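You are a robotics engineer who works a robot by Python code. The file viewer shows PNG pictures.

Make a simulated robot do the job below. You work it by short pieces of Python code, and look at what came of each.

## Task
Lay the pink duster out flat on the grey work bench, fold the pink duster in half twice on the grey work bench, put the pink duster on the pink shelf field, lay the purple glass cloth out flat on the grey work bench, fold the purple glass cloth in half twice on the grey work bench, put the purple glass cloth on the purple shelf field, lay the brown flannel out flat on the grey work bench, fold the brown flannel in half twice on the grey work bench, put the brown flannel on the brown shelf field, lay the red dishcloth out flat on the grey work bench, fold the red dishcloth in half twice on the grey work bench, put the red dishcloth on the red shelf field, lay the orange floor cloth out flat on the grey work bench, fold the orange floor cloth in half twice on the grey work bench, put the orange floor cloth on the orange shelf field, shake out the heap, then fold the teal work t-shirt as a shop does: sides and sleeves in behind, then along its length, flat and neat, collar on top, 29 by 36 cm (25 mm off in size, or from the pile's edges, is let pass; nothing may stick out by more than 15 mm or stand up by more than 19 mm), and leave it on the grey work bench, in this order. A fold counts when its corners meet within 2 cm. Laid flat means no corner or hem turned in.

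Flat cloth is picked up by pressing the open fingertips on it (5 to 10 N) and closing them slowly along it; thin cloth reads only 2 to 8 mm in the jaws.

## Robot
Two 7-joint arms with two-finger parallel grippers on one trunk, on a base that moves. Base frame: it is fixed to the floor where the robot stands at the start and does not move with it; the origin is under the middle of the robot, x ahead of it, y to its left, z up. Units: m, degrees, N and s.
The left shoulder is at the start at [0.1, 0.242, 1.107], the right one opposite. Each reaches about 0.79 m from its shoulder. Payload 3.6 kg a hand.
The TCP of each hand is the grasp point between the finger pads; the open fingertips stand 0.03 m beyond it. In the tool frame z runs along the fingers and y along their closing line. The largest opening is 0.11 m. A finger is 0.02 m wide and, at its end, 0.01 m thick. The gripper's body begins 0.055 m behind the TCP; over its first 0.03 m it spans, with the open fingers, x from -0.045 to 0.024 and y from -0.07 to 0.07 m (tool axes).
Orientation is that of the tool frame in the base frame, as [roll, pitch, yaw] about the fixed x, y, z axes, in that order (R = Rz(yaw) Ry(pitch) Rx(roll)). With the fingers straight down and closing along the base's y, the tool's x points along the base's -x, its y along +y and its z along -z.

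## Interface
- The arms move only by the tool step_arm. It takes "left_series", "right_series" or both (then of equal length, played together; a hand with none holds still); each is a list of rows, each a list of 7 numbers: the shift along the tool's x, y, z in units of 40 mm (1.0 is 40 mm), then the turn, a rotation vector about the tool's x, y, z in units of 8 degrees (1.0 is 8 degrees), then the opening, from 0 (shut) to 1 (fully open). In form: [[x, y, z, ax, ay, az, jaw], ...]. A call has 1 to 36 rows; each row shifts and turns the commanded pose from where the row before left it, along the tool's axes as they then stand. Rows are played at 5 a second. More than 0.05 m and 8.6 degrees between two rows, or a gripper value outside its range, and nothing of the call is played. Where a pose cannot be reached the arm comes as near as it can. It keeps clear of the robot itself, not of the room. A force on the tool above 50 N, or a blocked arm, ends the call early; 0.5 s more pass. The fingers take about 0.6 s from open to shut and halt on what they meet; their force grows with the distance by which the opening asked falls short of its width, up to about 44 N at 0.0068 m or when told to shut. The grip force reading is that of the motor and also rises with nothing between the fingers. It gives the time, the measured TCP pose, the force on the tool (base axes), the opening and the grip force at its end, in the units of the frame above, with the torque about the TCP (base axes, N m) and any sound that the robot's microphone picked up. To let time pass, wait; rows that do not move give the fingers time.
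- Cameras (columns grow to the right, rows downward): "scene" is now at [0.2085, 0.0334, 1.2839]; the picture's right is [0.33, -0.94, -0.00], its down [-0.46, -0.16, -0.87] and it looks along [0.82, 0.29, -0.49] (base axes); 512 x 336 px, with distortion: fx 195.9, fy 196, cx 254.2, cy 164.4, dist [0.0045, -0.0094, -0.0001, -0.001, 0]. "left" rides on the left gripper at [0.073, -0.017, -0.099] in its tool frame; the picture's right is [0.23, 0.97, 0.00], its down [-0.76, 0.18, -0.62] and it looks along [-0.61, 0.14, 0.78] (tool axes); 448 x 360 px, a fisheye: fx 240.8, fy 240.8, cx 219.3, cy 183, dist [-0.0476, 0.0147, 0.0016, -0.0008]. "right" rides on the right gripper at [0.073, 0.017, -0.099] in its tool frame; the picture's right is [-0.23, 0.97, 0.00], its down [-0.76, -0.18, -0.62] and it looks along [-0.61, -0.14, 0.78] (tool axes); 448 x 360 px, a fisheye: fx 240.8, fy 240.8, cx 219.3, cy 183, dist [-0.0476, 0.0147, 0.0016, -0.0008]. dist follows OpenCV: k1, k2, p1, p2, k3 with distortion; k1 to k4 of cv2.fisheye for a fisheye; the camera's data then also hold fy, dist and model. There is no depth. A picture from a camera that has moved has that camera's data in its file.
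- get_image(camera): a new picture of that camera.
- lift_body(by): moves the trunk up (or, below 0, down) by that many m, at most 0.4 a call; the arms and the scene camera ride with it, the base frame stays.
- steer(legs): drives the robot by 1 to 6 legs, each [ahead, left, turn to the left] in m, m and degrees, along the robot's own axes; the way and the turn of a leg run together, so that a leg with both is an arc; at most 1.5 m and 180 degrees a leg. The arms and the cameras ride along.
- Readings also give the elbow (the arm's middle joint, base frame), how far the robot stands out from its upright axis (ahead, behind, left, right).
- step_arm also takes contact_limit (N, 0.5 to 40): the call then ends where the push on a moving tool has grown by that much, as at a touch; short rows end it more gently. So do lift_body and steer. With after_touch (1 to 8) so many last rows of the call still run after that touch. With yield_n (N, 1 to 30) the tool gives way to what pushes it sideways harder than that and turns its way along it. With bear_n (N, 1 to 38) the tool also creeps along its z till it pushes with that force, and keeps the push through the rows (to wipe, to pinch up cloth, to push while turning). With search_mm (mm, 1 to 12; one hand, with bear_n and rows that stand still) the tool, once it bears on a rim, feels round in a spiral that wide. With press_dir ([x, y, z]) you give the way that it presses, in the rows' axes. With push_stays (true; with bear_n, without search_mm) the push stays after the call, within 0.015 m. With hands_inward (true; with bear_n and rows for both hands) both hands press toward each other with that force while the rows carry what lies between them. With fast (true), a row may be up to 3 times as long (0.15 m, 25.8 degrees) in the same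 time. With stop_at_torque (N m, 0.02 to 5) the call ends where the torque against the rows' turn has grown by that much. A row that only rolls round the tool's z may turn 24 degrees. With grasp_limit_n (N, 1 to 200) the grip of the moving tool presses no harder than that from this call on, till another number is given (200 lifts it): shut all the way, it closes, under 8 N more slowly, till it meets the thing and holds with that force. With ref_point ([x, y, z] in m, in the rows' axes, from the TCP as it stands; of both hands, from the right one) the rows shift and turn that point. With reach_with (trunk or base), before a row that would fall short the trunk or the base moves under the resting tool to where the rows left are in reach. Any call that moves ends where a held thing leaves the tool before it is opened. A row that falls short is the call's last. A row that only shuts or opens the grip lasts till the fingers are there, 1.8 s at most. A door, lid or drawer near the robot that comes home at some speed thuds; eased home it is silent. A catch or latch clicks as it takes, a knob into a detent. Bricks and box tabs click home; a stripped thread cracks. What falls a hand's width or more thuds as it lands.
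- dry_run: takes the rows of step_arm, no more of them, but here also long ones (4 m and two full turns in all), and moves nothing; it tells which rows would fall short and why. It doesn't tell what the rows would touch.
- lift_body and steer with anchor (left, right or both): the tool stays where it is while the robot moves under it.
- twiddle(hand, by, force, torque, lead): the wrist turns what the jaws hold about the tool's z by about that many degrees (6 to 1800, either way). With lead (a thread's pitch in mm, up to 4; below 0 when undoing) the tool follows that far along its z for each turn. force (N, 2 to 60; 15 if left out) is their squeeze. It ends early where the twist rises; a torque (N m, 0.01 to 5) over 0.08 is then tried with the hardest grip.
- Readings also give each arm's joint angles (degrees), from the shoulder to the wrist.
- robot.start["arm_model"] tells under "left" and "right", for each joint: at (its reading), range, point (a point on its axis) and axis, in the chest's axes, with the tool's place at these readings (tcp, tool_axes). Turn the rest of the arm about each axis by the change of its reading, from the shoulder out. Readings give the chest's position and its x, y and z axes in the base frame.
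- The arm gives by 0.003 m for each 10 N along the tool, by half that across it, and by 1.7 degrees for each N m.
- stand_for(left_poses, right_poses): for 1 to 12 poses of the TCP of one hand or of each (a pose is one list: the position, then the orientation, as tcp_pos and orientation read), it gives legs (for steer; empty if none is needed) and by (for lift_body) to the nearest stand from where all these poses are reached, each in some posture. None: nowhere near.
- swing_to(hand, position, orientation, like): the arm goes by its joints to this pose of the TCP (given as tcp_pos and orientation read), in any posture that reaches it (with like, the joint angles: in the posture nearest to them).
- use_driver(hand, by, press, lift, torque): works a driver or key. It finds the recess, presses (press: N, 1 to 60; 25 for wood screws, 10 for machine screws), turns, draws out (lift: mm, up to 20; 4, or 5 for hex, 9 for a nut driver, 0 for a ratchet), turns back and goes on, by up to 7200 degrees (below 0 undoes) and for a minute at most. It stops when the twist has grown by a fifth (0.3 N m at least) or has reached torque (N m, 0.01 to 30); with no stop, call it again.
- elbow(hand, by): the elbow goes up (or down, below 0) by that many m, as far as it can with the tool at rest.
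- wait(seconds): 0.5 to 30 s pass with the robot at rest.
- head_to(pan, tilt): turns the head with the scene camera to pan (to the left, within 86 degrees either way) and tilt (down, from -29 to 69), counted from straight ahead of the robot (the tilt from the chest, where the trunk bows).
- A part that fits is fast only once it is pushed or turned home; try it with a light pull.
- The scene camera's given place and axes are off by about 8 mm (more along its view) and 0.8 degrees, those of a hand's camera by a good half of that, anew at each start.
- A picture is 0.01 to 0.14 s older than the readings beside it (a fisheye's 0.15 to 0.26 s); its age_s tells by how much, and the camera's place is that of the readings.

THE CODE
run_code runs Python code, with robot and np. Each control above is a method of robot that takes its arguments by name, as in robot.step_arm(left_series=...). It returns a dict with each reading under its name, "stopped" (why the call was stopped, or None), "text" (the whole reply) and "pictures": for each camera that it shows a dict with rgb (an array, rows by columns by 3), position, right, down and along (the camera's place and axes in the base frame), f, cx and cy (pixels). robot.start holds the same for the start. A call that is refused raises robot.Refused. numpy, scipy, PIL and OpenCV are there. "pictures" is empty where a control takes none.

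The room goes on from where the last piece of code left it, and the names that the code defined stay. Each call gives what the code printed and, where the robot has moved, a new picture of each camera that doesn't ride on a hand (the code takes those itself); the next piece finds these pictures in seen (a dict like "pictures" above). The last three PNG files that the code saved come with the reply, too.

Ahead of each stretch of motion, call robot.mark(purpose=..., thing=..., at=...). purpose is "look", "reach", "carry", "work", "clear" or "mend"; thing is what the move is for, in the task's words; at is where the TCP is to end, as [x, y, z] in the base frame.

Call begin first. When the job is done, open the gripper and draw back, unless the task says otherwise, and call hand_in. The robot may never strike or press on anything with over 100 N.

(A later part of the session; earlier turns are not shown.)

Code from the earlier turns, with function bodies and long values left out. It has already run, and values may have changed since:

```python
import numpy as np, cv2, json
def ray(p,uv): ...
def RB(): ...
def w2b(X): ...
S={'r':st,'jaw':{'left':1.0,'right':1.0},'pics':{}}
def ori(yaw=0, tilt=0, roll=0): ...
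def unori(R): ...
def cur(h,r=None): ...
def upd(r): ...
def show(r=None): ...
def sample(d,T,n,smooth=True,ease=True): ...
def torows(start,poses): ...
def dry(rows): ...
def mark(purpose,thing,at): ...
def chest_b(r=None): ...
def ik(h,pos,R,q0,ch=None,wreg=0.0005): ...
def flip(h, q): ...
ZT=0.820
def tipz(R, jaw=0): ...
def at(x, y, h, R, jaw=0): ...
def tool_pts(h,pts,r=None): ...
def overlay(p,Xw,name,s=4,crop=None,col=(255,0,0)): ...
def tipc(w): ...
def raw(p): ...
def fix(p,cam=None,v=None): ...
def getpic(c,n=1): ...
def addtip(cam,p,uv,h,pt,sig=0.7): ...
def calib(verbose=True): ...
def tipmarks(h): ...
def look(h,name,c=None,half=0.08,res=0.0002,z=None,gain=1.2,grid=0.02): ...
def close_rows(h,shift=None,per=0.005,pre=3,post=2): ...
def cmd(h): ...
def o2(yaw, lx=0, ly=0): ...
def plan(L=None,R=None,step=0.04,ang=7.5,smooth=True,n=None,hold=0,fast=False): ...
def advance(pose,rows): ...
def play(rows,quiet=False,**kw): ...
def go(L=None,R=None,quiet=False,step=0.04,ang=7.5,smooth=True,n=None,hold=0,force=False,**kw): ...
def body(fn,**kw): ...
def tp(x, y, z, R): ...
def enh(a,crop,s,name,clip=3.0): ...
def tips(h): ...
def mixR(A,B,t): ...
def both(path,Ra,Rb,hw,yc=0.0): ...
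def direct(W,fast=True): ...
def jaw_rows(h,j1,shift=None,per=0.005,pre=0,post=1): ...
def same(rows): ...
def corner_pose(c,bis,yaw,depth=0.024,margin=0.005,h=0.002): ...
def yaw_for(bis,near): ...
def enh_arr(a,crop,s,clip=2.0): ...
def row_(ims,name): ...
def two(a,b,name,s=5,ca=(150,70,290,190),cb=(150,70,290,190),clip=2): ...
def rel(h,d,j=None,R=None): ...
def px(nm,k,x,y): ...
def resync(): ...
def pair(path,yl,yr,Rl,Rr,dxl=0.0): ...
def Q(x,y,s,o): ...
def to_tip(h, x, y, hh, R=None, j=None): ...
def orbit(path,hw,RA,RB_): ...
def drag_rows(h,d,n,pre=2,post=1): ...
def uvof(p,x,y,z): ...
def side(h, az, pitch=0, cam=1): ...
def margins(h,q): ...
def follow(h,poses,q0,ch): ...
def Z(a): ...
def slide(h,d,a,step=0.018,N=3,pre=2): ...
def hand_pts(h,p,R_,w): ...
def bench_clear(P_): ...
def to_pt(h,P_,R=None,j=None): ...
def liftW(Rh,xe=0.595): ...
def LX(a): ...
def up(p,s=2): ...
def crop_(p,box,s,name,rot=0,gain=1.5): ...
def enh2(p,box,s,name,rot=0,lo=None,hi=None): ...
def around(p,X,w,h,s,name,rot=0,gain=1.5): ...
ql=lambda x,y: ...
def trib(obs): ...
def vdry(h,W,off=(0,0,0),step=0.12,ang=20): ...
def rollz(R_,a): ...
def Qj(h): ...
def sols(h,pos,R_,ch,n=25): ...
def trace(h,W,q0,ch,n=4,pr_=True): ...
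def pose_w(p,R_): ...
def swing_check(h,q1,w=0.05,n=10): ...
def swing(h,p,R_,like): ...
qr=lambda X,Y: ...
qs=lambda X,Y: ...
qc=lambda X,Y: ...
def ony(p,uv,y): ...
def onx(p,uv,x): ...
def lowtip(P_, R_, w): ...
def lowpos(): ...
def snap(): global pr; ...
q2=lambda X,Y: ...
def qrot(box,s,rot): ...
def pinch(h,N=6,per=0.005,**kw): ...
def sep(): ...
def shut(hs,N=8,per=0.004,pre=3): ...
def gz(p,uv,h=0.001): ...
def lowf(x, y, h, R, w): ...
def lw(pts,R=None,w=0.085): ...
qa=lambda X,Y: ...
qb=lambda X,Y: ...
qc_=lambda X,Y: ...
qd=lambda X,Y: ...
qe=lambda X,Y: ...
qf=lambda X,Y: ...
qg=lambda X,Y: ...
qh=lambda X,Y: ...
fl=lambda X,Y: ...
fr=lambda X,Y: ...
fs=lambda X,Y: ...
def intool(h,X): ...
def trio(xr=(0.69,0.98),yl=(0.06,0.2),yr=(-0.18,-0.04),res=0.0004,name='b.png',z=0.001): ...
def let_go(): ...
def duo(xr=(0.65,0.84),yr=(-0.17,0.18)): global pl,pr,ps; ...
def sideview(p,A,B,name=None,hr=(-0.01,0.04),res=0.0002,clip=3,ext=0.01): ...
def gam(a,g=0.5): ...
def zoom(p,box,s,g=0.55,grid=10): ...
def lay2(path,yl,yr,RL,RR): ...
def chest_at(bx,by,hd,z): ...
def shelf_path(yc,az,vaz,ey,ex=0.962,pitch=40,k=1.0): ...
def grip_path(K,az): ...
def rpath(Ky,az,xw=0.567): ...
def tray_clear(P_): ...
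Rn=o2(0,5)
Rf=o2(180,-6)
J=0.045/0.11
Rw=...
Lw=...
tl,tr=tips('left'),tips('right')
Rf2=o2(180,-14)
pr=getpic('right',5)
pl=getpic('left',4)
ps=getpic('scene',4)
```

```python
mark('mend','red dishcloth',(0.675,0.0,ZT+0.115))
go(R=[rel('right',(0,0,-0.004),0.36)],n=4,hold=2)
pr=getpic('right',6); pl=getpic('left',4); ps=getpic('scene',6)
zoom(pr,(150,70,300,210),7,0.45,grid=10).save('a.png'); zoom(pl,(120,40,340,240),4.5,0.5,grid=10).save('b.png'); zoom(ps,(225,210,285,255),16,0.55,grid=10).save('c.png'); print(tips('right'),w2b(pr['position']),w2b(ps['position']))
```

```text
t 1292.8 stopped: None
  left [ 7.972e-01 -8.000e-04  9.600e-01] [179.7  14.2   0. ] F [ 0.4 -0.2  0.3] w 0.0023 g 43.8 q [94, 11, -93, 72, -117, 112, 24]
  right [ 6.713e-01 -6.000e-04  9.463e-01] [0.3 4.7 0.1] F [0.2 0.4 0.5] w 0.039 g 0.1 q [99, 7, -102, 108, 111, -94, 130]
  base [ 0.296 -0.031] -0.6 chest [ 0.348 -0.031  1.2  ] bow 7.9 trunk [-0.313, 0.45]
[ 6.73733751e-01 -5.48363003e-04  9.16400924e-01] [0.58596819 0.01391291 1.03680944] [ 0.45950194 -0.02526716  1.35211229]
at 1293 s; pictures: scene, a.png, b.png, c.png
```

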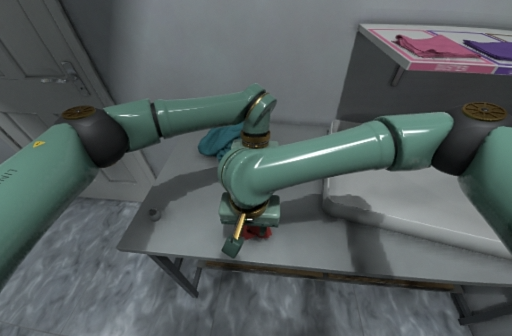

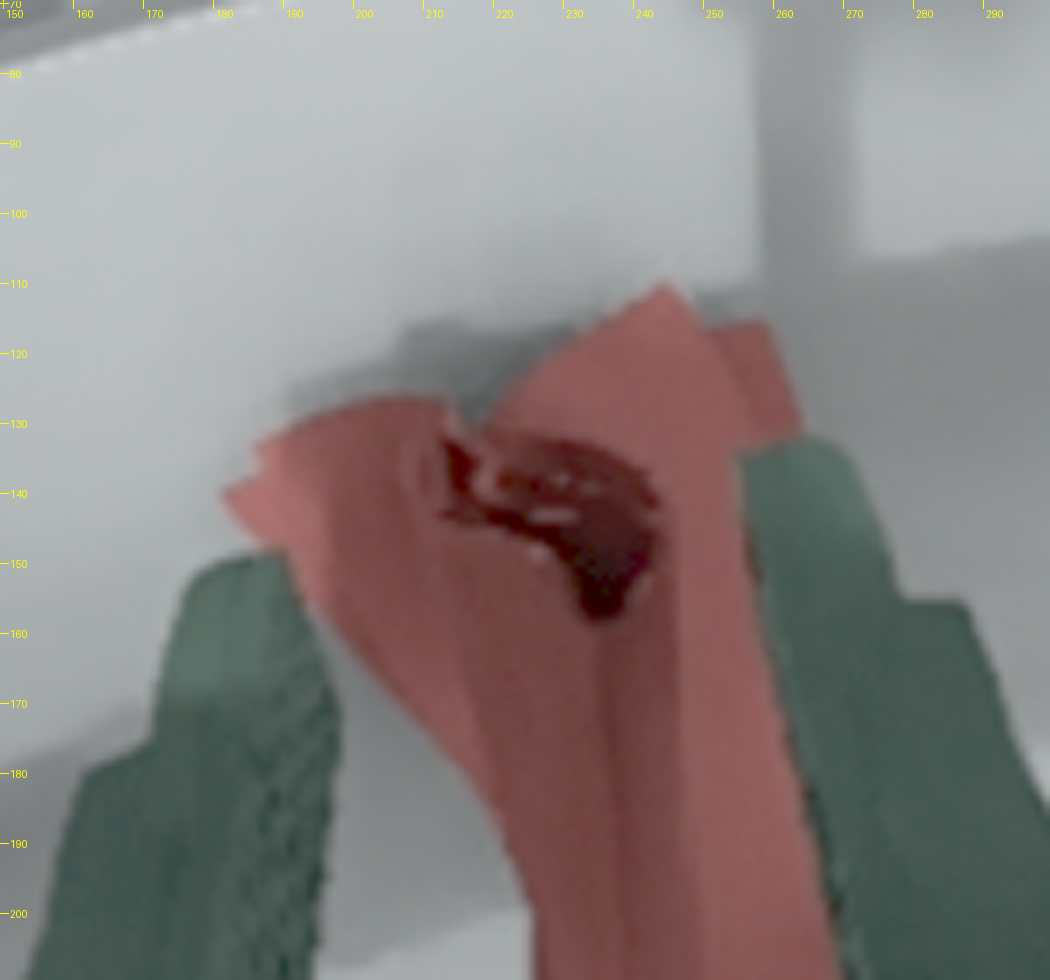

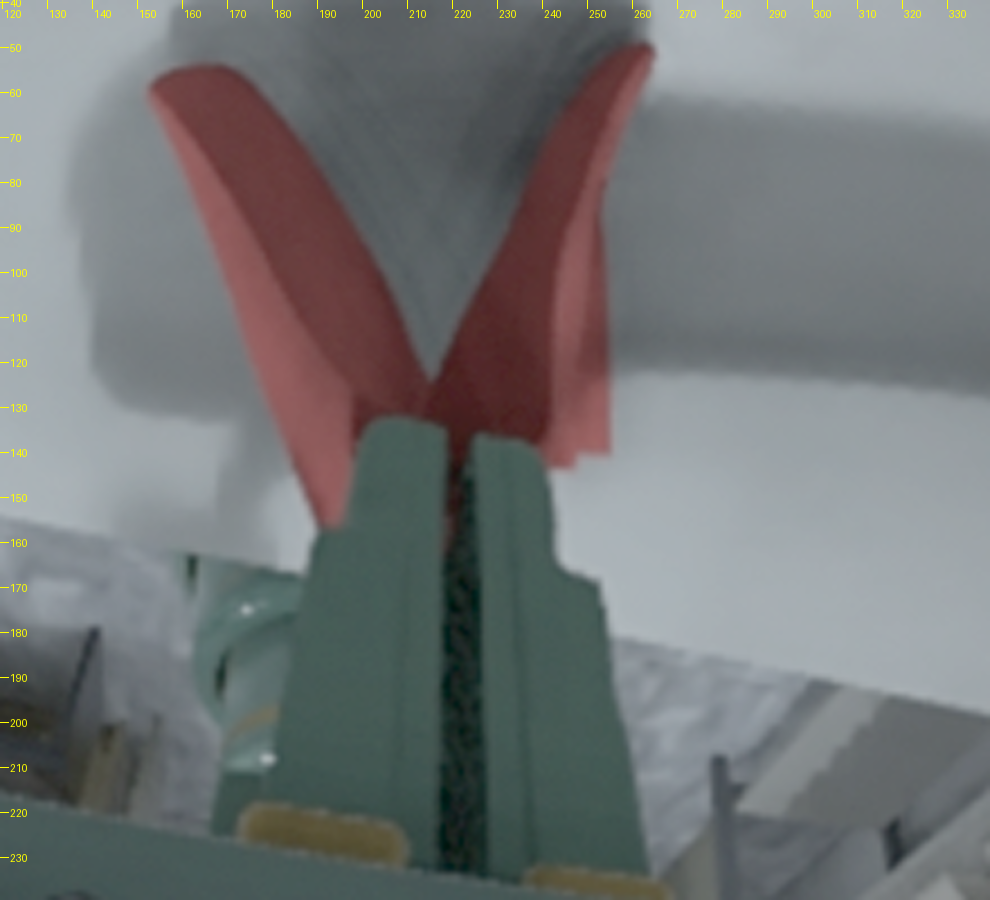

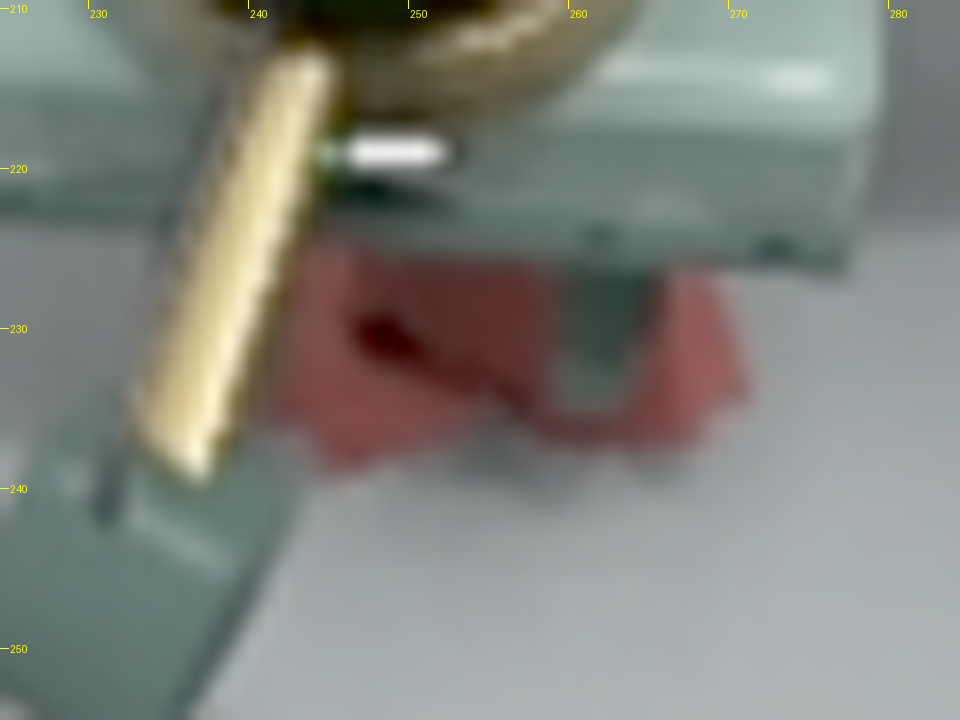

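```python
print(trib([(pr,(235,158.5)),(ps,(247.8,229.3))]))
tl=tips('left')
for uv in [(235,158.5),(228,143),(243,143),(218,137),(213,131)]:
    for h in (0.05,0.06,0.07,0.08,0.09,0.10,0.11):
        X=gz(pr,uv,h)[0]; print(uv,h,X.round(4),round(np.linalg.norm(X-(tl+[0.009,0,0.018])),4),uvof(ps,*X).round(1))
print(gz(pr,[(244.5,110),(259,115.5),(186,133),(181,140.5)],0.003).round(4))
enh_arr(pr['rgb'],(195,115,260,175),16,4).save('a.png')
```

```text
(array([0.6674, 0.0071, 0.9305]), array([1.1, 0.3]))
(235, 158.5) 0.05 [0.7131 0.0025 0.87  ] 0.1165 [252.1 224.1]
(235, 158.5) 0.06 [0.7055 0.0032 0.88  ] 0.1161 [251.5 224.9]
(235, 158.5) 0.07 [0.6979 0.0039 0.89  ] 0.117 [250.9 225.7]
(235, 158.5) 0.08 [0.6903 0.0046 0.9   ] 0.1192 [250.3 226.6]
(235, 158.5) 0.09 [0.6826 0.0053 0.91  ] 0.1227 [249.6 227.6]
(235, 158.5) 0.1 [0.675  0.0059 0.92  ] 0.1273 [249.  228.5]
(235, 158.5) 0.11 [0.6674 0.0066 0.93  ] 0.133 [248.2 229.6]
(228, 143) 0.05 [ 6.958e-01 -2.000e-04  8.700e-01] 0.1298 [252.5 230.3]
(228, 143) 0.06 [6.893e-01 7.000e-04 8.800e-01] 0.1295 [251.9 230.9]
(228, 143) 0.07 [0.6827 0.0015 0.89  ] 0.1303 [251.3 231.5]
(228, 143) 0.08 [0.6761 0.0024 0.9   ] 0.1322 [250.7 232.1]
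(228, 143) 0.09 [0.6695 0.0032 0.91  ] 0.1351 [250.  232.8]
(228, 143) 0.1 [0.6629 0.0041 0.92  ] 0.1391 [249.3 233.5]
(228, 143) 0.11 [0.6563 0.0049 0.93  ] 0.1439 [248.5 234.3]
(243, 143) 0.05 [0.6987 0.012  0.87  ] 0.1282 [248.  228.9]
(243, 143) 0.06 [0.6919 0.0122 0.88  ] 0.1279 [247.5 229.6]
(243, 143) 0.07 [0.6852 0.0123 0.89  ] 0.1287 [247.1 230.2]
(243, 143) 0.08 [0.6784 0.0124 0.9   ] 0.1307 [246.7 230.9]
(243, 143) 0.09 [0.6716 0.0125 0.91  ] 0.1337 [246.2 231.7]
(243, 143) 0.1 [0.6649 0.0126 0.92  ] 0.1377 [245.7 232.5]
(243, 143) 0.11 [0.6581 0.0127 0.93  ] 0.1426 [245.1 233.3]
(218, 137) 0.05 [ 0.6882 -0.0069  0.87  ] 0.1361 [254.9 233.3]
(218, 137) 0.06 [ 0.682  -0.0056  0.88  ] 0.1357 [254.2 233.8]
(218, 137) 0.07 [ 0.6759 -0.0044  0.89  ] 0.1364 [253.5 234.3]
(218, 137) 0.08 [ 0.6698 -0.0032  0.9   ] 0.138 [252.7 234.8]
(218, 137) 0.09 [ 0.6637 -0.0019  0.91  ] 0.1407 [251.9 235.4]
(218, 137) 0.1 [ 6.575e-01 -7.000e-04  9.200e-01] 0.1442 [251.1 235.9]
(218, 137) 0.11 [6.514e-01 6.000e-04 9.300e-01] 0.1487 [250.2 236.5]
(213, 131) 0.05 [ 0.6816 -0.0095  0.87  ] 0.1416 [255.7 235.8]
(213, 131) 0.06 [ 0.6759 -0.0081  0.88  ] 0.1411 [255.  236.2]
(213, 131) 0.07 [ 0.6702 -0.0067  0.89  ] 0.1416 [254.2 236.6]
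(213, 131) 0.08 [ 0.6644 -0.0053  0.9   ] 0.1431 [253.4 237. ]
(213, 131) 0.09 [ 0.6587 -0.0039  0.91  ] 0.1455 [252.6 237.5]
(213, 131) 0.1 [ 0.653  -0.0025  0.92  ] 0.1487 [251.7 237.9]
(213, 131) 0.11 [ 0.6472 -0.0011  0.93  ] 0.1528 [250.8 238.4]
[[ 0.6919  0.0196  0.823 ]
 [ 0.7009  0.0329  0.823 ]
 [ 0.704  -0.0437  0.823 ]
 [ 0.7115 -0.0517  0.823 ]]
at 1293 s; pictures: a.png
```

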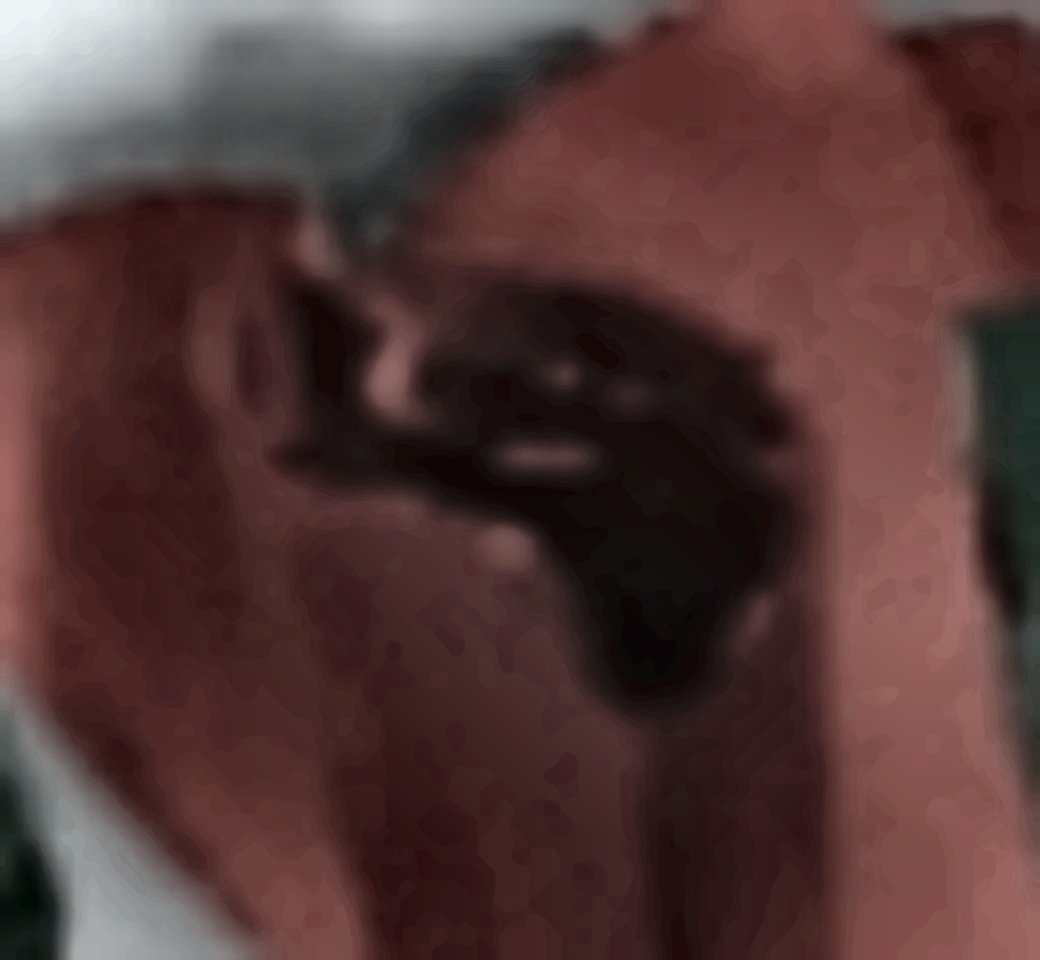

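```python
go(L=[to_pt('left',(0.789,0.0,ZT+0.148),Rf2,0)],R=[to_pt('right',(0.675,0.004,ZT+0.128),Rn,0.42)],step=0.02,hold=3)
pr=getpic('right',6); pl=getpic('left',4); ps=getpic('scene',6)
zoom(pr,(150,60,300,210),7,0.45,grid=10).save('a.png'); zoom(pl,(120,30,340,240),4.5,0.5,grid=10).save('b.png'); zoom(ps,(225,205,285,255),16,0.55,grid=10).save('c.png'); print(tips('right'),tips('left'))
```

```text
t 1293.8 stopped: None
  left [7.951e-01 6.000e-04 9.952e-01] [179.7  14.2   0. ] F [-0.3 -0.  -0.8] w 0.0023 g 44.2 q [98, 11, -93, 73, -115, 115, 24]
  right [0.6716 0.0041 0.9768] [0.3 4.7 0.1] F [-0.7 -0.2 -0.3] w 0.0462 g 0.0 q [103, 6, -100, 108, 116, -96, 130]
  base [ 0.296 -0.031] -0.6 chest [ 0.348 -0.031  1.2  ] bow 7.9 trunk [-0.313, 0.45]
[0.6740643  0.00416022 0.94690092] [7.87747954e-01 6.62639512e-04 9.66116640e-01]
at 1295 s; pictures: scene, a.png, b.png, c.png
```

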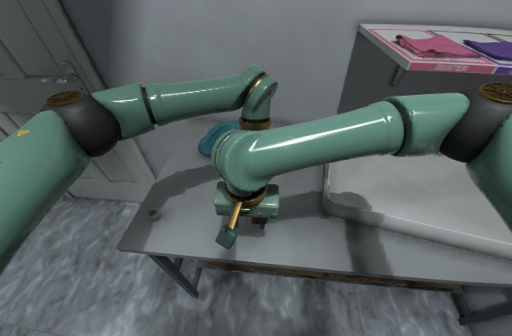

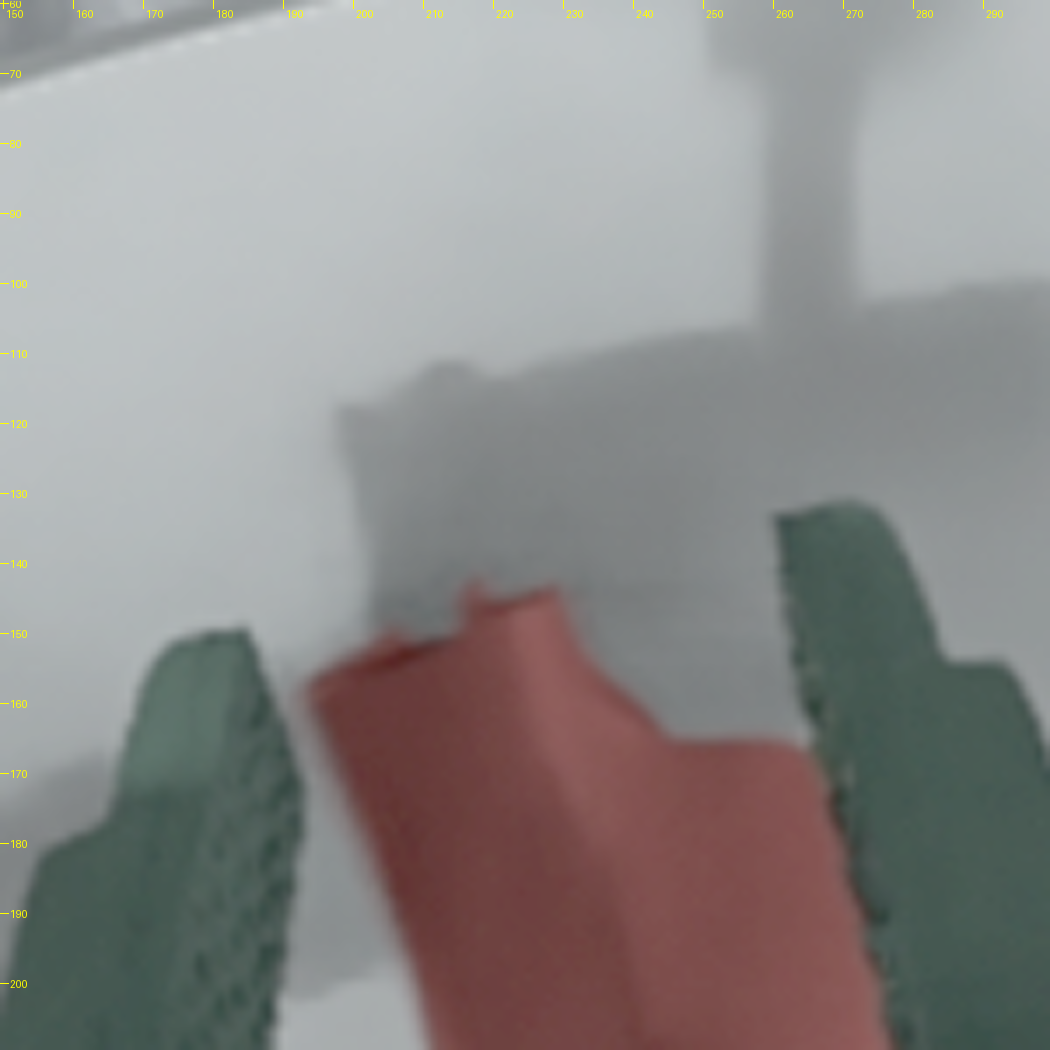

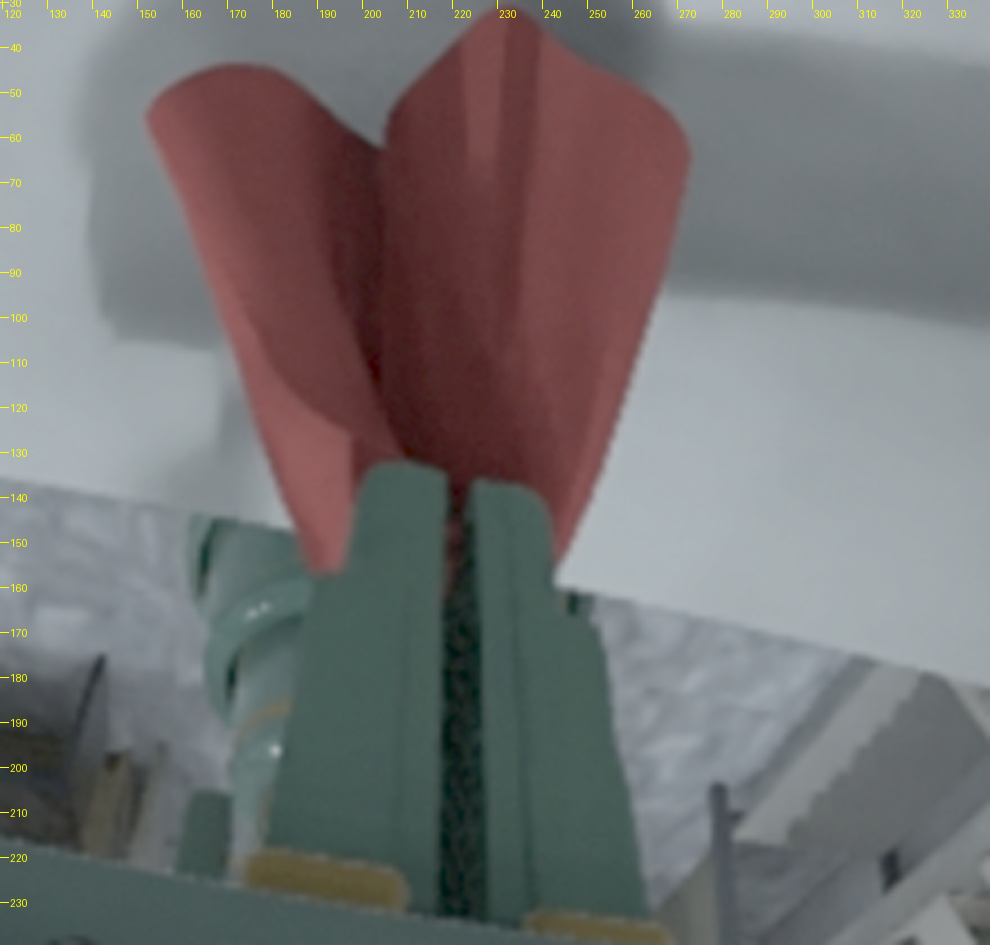

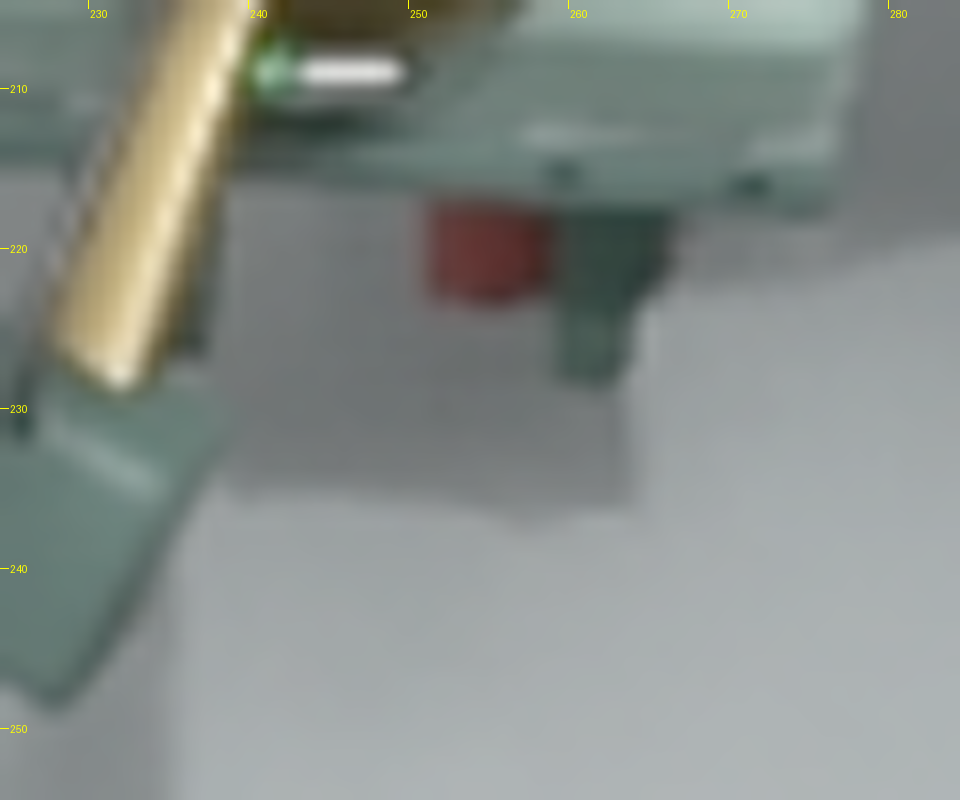

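```python
Ap=tips('left')-0.018*cur('left')[1][:,2]; print(Ap)
pr=getpic('right',6); pl=getpic('left',4); ps=getpic('scene',6)
for uv in [(222,146),(228,143.5),(193,158),(214,151),(245,165)]:
    for h in (0.02,0.035,0.05,0.065,0.08,0.095):
        X=gz(pr,uv,h)[0]; print(uv,h,X.round(4),round(np.linalg.norm(X-Ap),4),uvof(ps,*X).round(1),uvof(pl,*X).round(1))
zoom(pr,(170,120,290,240),8,0.4,grid=10).save('a.png'); zoom(pl,(120,0,320,180),5,0.5,grid=10).save('b.png')
```

```text
[7.92163427e-01 6.39519941e-04 9.83566656e-01]
(222, 146) 0.02 [ 0.7379 -0.0071  0.84  ] 0.1537 [256.3 221.4] [222.6 104.2]
(222, 146) 0.035 [ 0.7279 -0.0053  0.855 ] 0.1438 [255.4 222. ] [218.5 118.3]
(222, 146) 0.05 [ 0.7179 -0.0036  0.87  ] 0.1357 [254.5 222.6] [214.2 133.1]
(222, 146) 0.065 [ 0.7079 -0.0018  0.885 ] 0.1297 [253.5 223.2] [209.7 148.6]
(222, 146) 0.08 [ 6.979e-01 -1.000e-04  9.000e-01] 0.126 [252.4 223.9] [205.2 164.6]
(222, 146) 0.095 [0.6879 0.0017 0.915 ] 0.1248 [251.3 224.6] [200.7 181. ]
(228, 143.5) 0.02 [7.362e-01 3.000e-04 8.400e-01] 0.1541 [253.7 221.8] [216.  104.1]
(228, 143.5) 0.035 [0.7263 0.0016 0.855 ] 0.1445 [252.9 222.4] [212.1 118.2]
(228, 143.5) 0.05 [0.7164 0.0028 0.87  ] 0.1365 [252.1 222.9] [208.2 133. ]
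(228, 143.5) 0.065 [0.7065 0.0041 0.885 ] 0.1306 [251.2 223.6] [204.1 148.5]
(228, 143.5) 0.08 [0.6966 0.0054 0.9   ] 0.127 [250.2 224.2] [200.  164.5]
(228, 143.5) 0.095 [0.6867 0.0066 0.915 ] 0.1259 [249.2 224.9] [195.9 180.8]
(193, 158) 0.02 [ 0.7464 -0.0441  0.84  ] 0.1572 [269.3 219.6] [256.1 105.7]
(193, 158) 0.035 [ 0.7358 -0.0399  0.855 ] 0.1461 [268.  220.2] [250.4 119.6]
(193, 158) 0.05 [ 0.7252 -0.0357  0.87  ] 0.1367 [266.6 220.9] [244.4 134.2]
(193, 158) 0.065 [ 0.7147 -0.0315  0.885 ] 0.1294 [265.1 221.6] [238.1 149.6]
(193, 158) 0.08 [ 0.7041 -0.0273  0.9   ] 0.1246 [263.5 222.4] [231.6 165.6]
(193, 158) 0.095 [ 0.6936 -0.0232  0.915 ] 0.1224 [261.7 223.2] [224.8 181.9]
(214, 151) 0.02 [ 0.7426 -0.0176  0.84  ] 0.153 [260.1 220.2] [232.6 103. ]
(214, 151) 0.035 [ 0.7323 -0.0151  0.855 ] 0.1427 [259.1 220.8] [228.  117.1]
(214, 151) 0.05 [ 0.722  -0.0127  0.87  ] 0.1342 [258.  221.4] [223.2 132.1]
(214, 151) 0.065 [ 0.7116 -0.0102  0.885 ] 0.1277 [256.8 222.1] [218.1 147.7]
(214, 151) 0.08 [ 0.7013 -0.0078  0.9   ] 0.1237 [255.6 222.8] [213.  163.8]
(214, 151) 0.095 [ 0.691  -0.0054  0.915 ] 0.1223 [254.3 223.6] [207.7 180.4]
(245, 165) 0.02 [0.7717 0.0142 0.84  ] 0.1457 [250.  210.6] [210.   75.2]
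(245, 165) 0.035 [0.7594 0.0145 0.855 ] 0.1334 [249.4 211.5] [206.1  91.4]
(245, 165) 0.05 [0.7472 0.0149 0.87  ] 0.123 [248.7 212.5] [202.1 108.6]
(245, 165) 0.065 [0.735  0.0152 0.885 ] 0.1149 [248.  213.5] [198.  126.7]
(245, 165) 0.08 [0.7228 0.0156 0.9   ] 0.1096 [247.2 214.6] [193.9 145.4]
(245, 165) 0.095 [0.7106 0.016  0.915 ] 0.1077 [246.4 215.8] [190.  164.7]
at 1295 s; pictures: a.png, b.png
```

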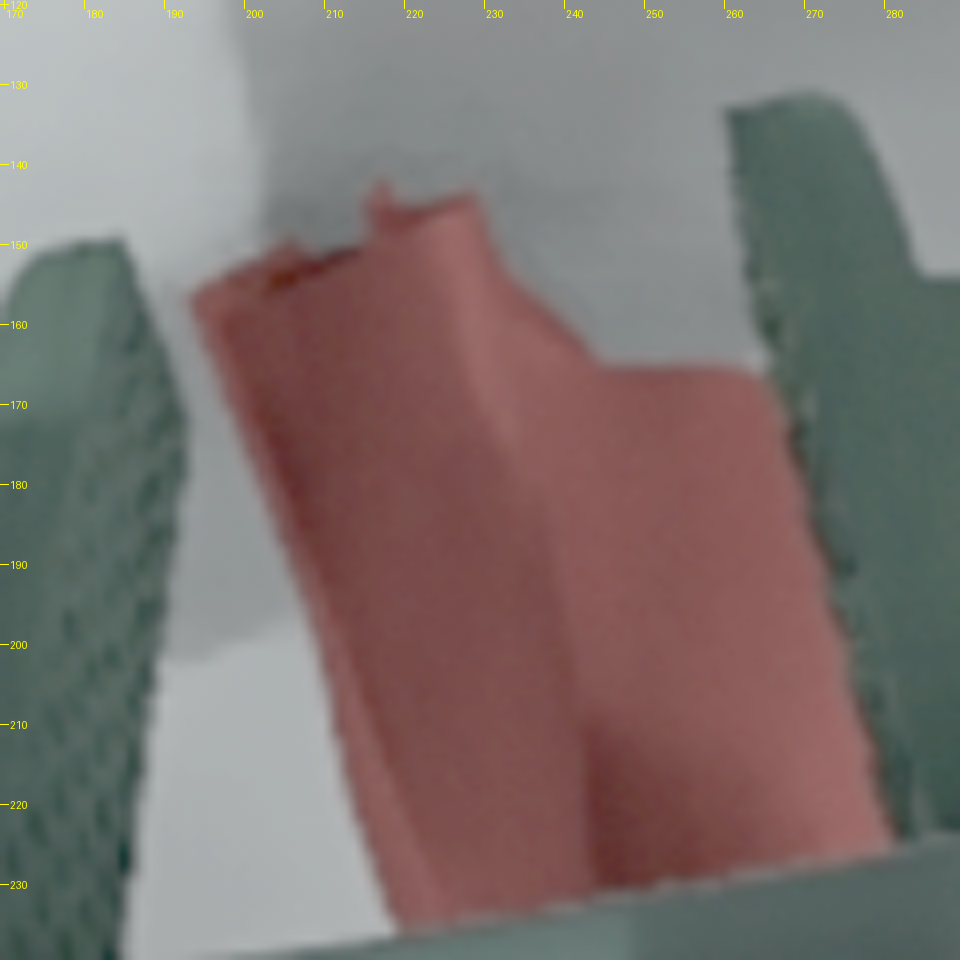

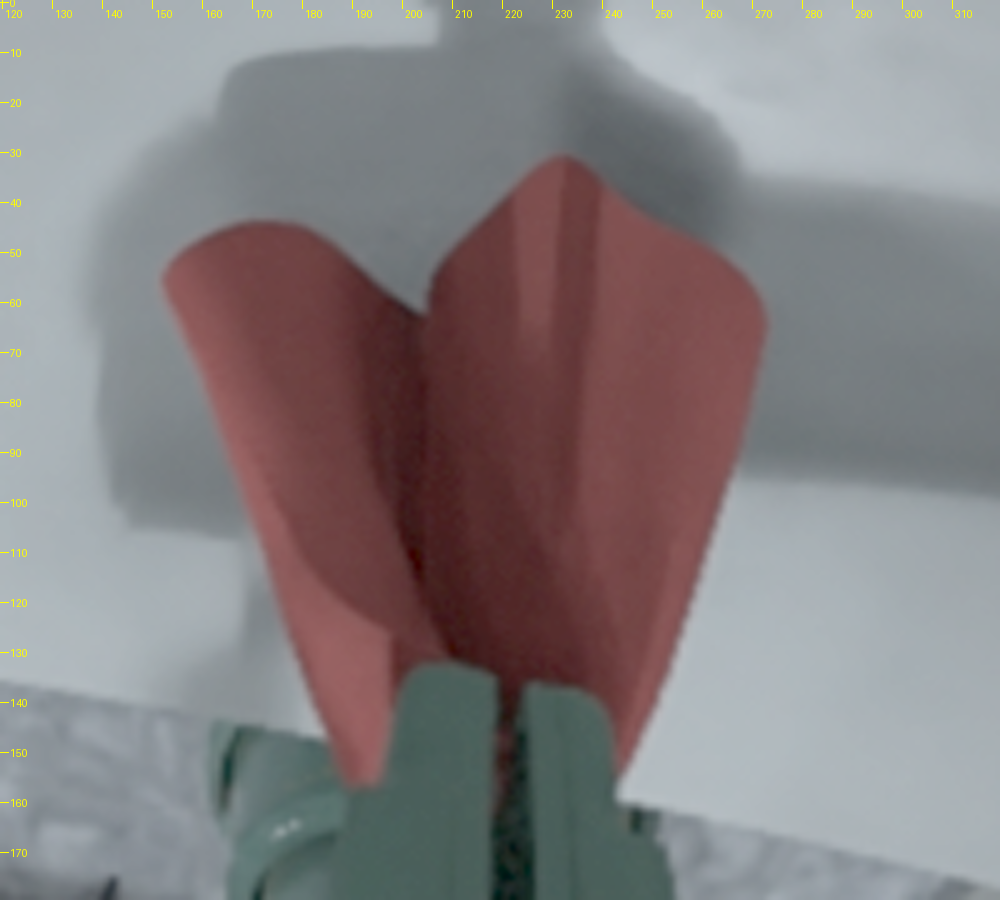

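```python
Rt=ori(0,38)
mark('mend','red dishcloth',tp(0.705,0.0,ZT+0.075,Rt))
go(R=[to_pt('right',(0.668,0.0,ZT+0.105),ori(0,20),0.42),to_pt('right',(0.672,-0.004,ZT+0.088),Rt,0.42)],step=0.02,hold=2)
pr0=pr
pr=getpic('right',6); pl=getpic('left',4); ps=getpic('scene',6)
zoom(pr,(140,40,310,240),5.5,0.4,grid=10).save('a.png'); zoom(ps,(225,190,285,250),16,0.55,grid=10).save('c.png'); print(tips('right'),tips('left'))
```

```text
DRY: right hand would fall short: row 6 (row 6: the arm would meet the robot's body; short by 0.004 m and 3.0 degrees; the last pose is in reach with the trunk moved by 0.05 m; with reach_with the robot looks for a place from which the rows are in reach)
Traceback (most recent call last):
  File "code482", line 3, in <module>
    go(R=[to_pt('right',(0.668,0.0,ZT+0.105),ori(0,20),0.42),to_pt('right',(0.672,-0.004,ZT+0.088),Rt,0.42)],step=0.02,hold=2)
    ~~^^^^^^^^^^^^^^^^^^^^^^^^^^^^^^^^^^^^^^^^^^^^^^^^^^^^^^^^^^^^^^^^^^^^^^^^^^^^^^^^^^^^^^^^^^^^^^^^^^^^^^^^^^^^^^^^^^^^^^^^
  File "code26", line 46, in go
    if not force: raise RuntimeError('not in reach')
                  ^^^^^^^^^^^^^^^^^^^^^^^^^^^^^^^^^^
RuntimeError: not in reach
at 1295 s; pictures: scene
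```

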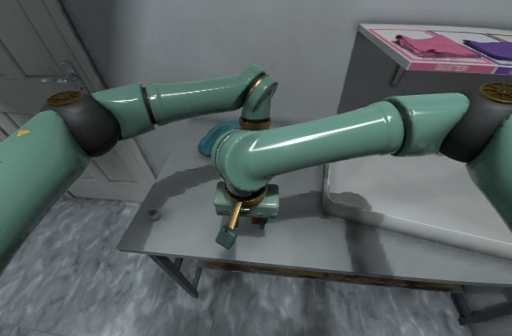

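```python
a=35; u=np.array([np.cos(np.radians(a)),np.sin(np.radians(a)),0]); nn=np.array([-u[1],u[0],0])
PL=np.array([0.785,0.035,ZT+0.158]); Rf3=Z(a)@Rf2; Rt=ori(a,38)
PR=PL-0.116*u-0.004*nn; PR[2]=ZT+0.10
mid=lambda t: (tips('right')*(1-t)+PR*t)
go(L=[to_pt('left',(tips('left')+PL)/2,Z(a/2)@Rf2,0),to_pt('left',PL,Rf3,0)],R=[to_pt('right',mid(0.5)+[-0.008,0,0],ori(a/2,20),0.42),to_pt('right',PR,Rt,0.42)],step=0.02,ang=5,hold=3)
pr=getpic('right',4); pl=getpic('left',3); ps=getpic('scene',4)
zoom(pr,(140,40,310,240),5.5,0.4,grid=10).save('a.png'); zoom(ps,(215,170,295,250),12,0.55,grid=10).save('c.png'); print(tips('right'),tips('left'))
```

```text
t 1297.2 stopped: None
  left [0.793  0.0398 1.0068] [-145.4   14.1   -0.3] F [ 0.4 -1.   0.9] w 0.0025 g 43.9 q [93, 23, -84, 84, -118, 113, 60]
  right [ 0.6766 -0.0457  0.9434] [35.  37.7  0.3] F [-0.1  0.6  0.3] w 0.0462 g 0.1 q [90, 26, -106, 134, 59, -87, 109]
  base [ 0.296 -0.031] -0.6 chest [ 0.348 -0.031  1.2  ] bow 7.9 trunk [-0.313, 0.45]
[ 0.69154593 -0.03507627  0.91966362] [0.78684718 0.03573033 0.97770424]
at 1297 s; pictures: scene, a.png, c.png
```

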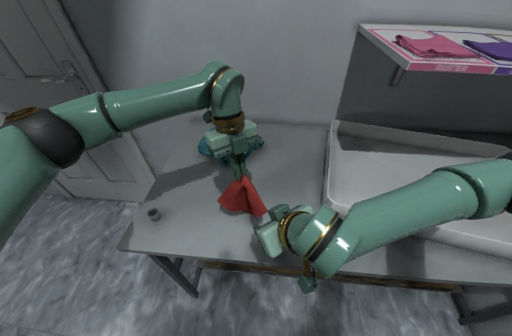

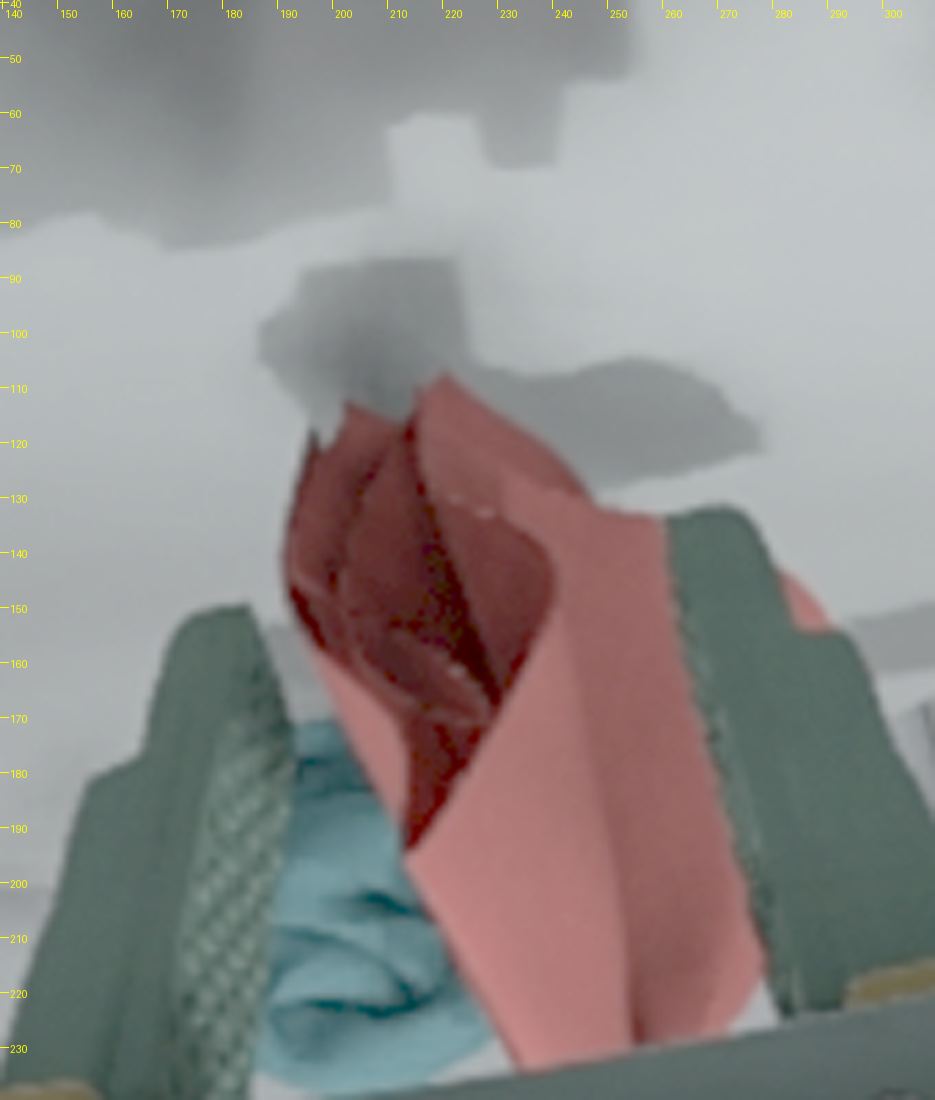

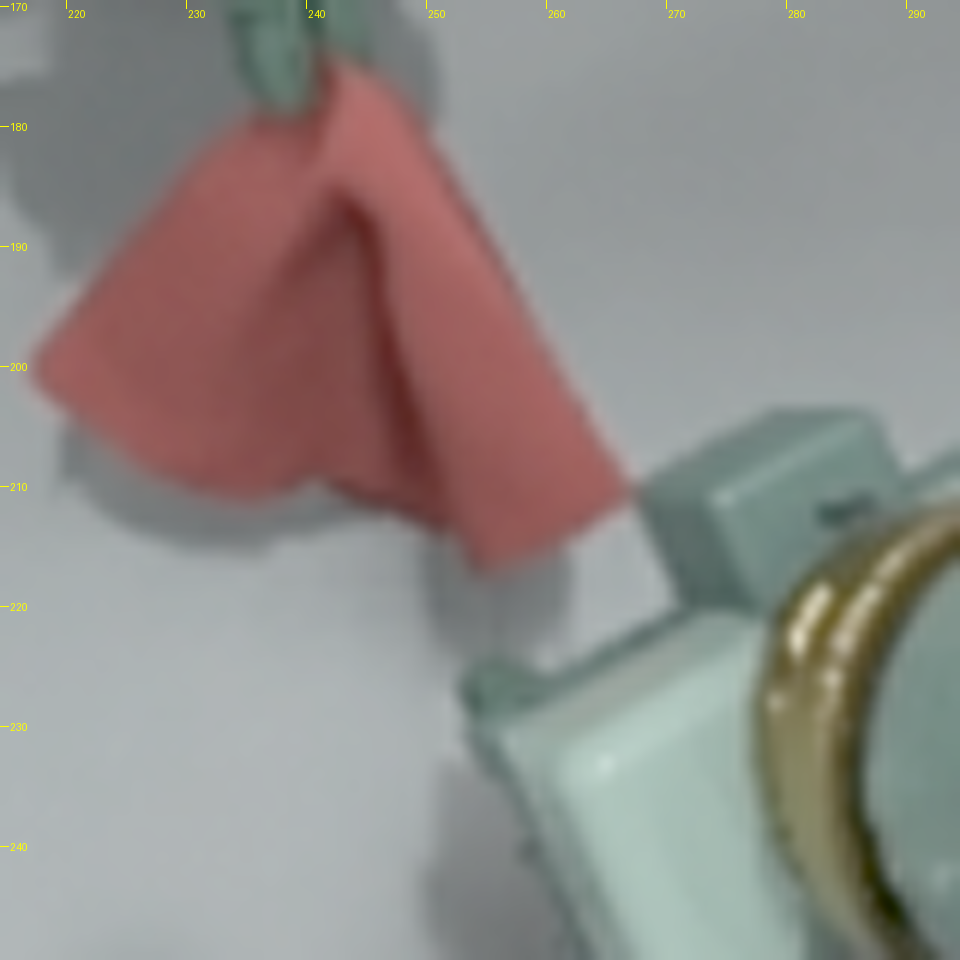

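```python
Ap=tips('left')-0.018*cur('left')[1][:,2]; print(Ap)
X,e=trib([(pr,(213,195)),(ps,(266.8,210.3))]); print(X,e,np.linalg.norm(X-Ap),intool('right',X))
X2,e=trib([(pr,(239.5,145)),(ps,(255,217.3))]); print(X2,e,np.linalg.norm(X2-Ap),intool('right',X2),np.linalg.norm(X-X2))
c0=w2b(pr['position'])
def onray(p,uv,Ap,L_):
    c0=w2b(p['position']); d=gz(p,uv,0.0)[0]-c0 if True else None
    d=RB().T@np.ravel(ray(p,uv)) if False else d/np.linalg.norm(d)
    b=(c0-Ap)@d; q=b*b-((c0-Ap)@(c0-Ap)-L_**2)
    return c0+(-b-np.sqrt(max(q,0)))*d
for uv in [(213,195),(229,170),(213,172),(200,145),(192,147),(239.5,145)]:
    for L_ in(0.125,0.13): 
        Y=onray(pr,uv,Ap,L_); print(uv,L_,Y.round(4),intool('right',Y))
enh_arr(pr['rgb'],(180,100,260,205),10,3).save('a.png')
```

```text
[0.79051016 0.03814275 0.9951617 ]
[ 0.714  -0.0339  0.9411] [0.1 0. ] 0.11818049490372182 [-0.0282 -0.0119 -0.0054]
[ 0.7154 -0.005   0.9017] [0.4 0.1] 0.1274281033764297 [-0.0181  0.0108  0.0368] 0.048882819067643885
(213, 195) 0.125 [ 0.7059 -0.0377  0.943 ] [-0.0224 -0.0103 -0.0122]
(213, 195) 0.13 [ 0.7002 -0.0404  0.9444] [-0.0183 -0.0092 -0.0171]
(229, 170) 0.125 [ 0.7063 -0.0229  0.9258] [-0.0189  0.0015  0.0069]
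(229, 170) 0.13 [ 0.6999 -0.0266  0.9281] [-0.0144  0.0022  0.0005]
(213, 172) 0.125 [ 0.7143 -0.0313  0.9245] [-0.0194 -0.0101  0.0089]
(213, 172) 0.13 [ 0.7072 -0.0348  0.9269] [-0.0148 -0.0088  0.0022]
(200, 145) 0.125 [ 0.7597 -0.019   0.8817] [-0.0282 -0.0263  0.0697]
(200, 145) 0.13 [ 0.7597 -0.019   0.8817] [-0.0282 -0.0263  0.0697]
(192, 147) 0.125 [ 0.7621 -0.0263  0.883 ] [-0.0273 -0.0337  0.0673]
(192, 147) 0.13 [ 0.7621 -0.0263  0.883 ] [-0.0273 -0.0337  0.0673]
(239.5, 145) 0.125 [ 7.215e-01 -5.000e-04  8.984e-01] [-0.0221  0.0109  0.044 ]
(239.5, 145) 0.13 [ 0.7101 -0.0081  0.9041] [-0.0147  0.0113  0.0311]
at 1297 s; pictures: a.png
```

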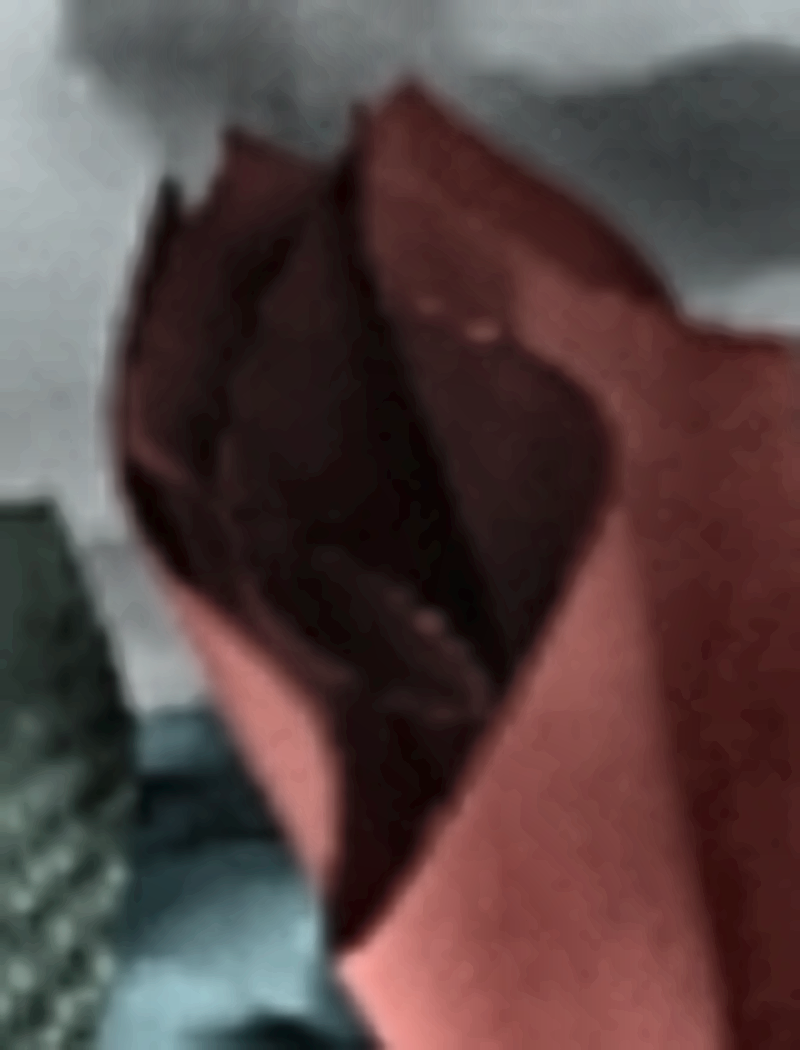

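```python
Rg=ori(43,26,4); A6=np.array([0.711,-0.035,0.942]); rd=(Ap-A6)/np.linalg.norm(Ap-A6)
G=A6+0.031*Rg[:,2]+0.007*rd+0.002*Rg[:,1]; print(G,Rg[:,2],rd@Rg[:,2])
mark('mend','red dishcloth',tp(*G,Rg))
go(R=[to_pt('right',G-0.018*rd,Rg,0.48),to_pt('right',G,Rg,0.48)],step=0.012,ang=5,hold=2)
pr=getpic('right',5); ps=getpic('scene',4)
zoom(pr,(150,80,300,240),6,0.4,grid=10).save('a.png'); zoom(ps,(215,170,295,250),12,0.55,grid=10).save('c.png'); print(tips('right'),tips('left'))
```

```text
[ 0.72265674 -0.01850337  0.91742126] [ 0.27224958  0.34925679 -0.89660463] -0.003926776565458312
t 1298.9 stopped: None
  left [0.793  0.0396 1.007 ] [-145.4   14.1   -0.3] F [ 0.8 -0.1 -0.3] w 0.0025 g 44.2 q [93, 23, -84, 84, -118, 113, 60]
  right [ 0.7149 -0.0295  0.9446] [43.  26.   4.1] F [0.4 1.  1. ] w 0.052 g 0.0 q [96, 24, -104, 119, 80, -70, 78]
  base [ 0.296 -0.031] -0.6 chest [ 0.347 -0.031  1.2  ] bow 7.9 trunk [-0.313, 0.45]
[ 0.72301358 -0.01893853  0.91770518] [0.78685852 0.03558936 0.97790424]
at 1299 s; pictures: scene, a.png, c.png
```

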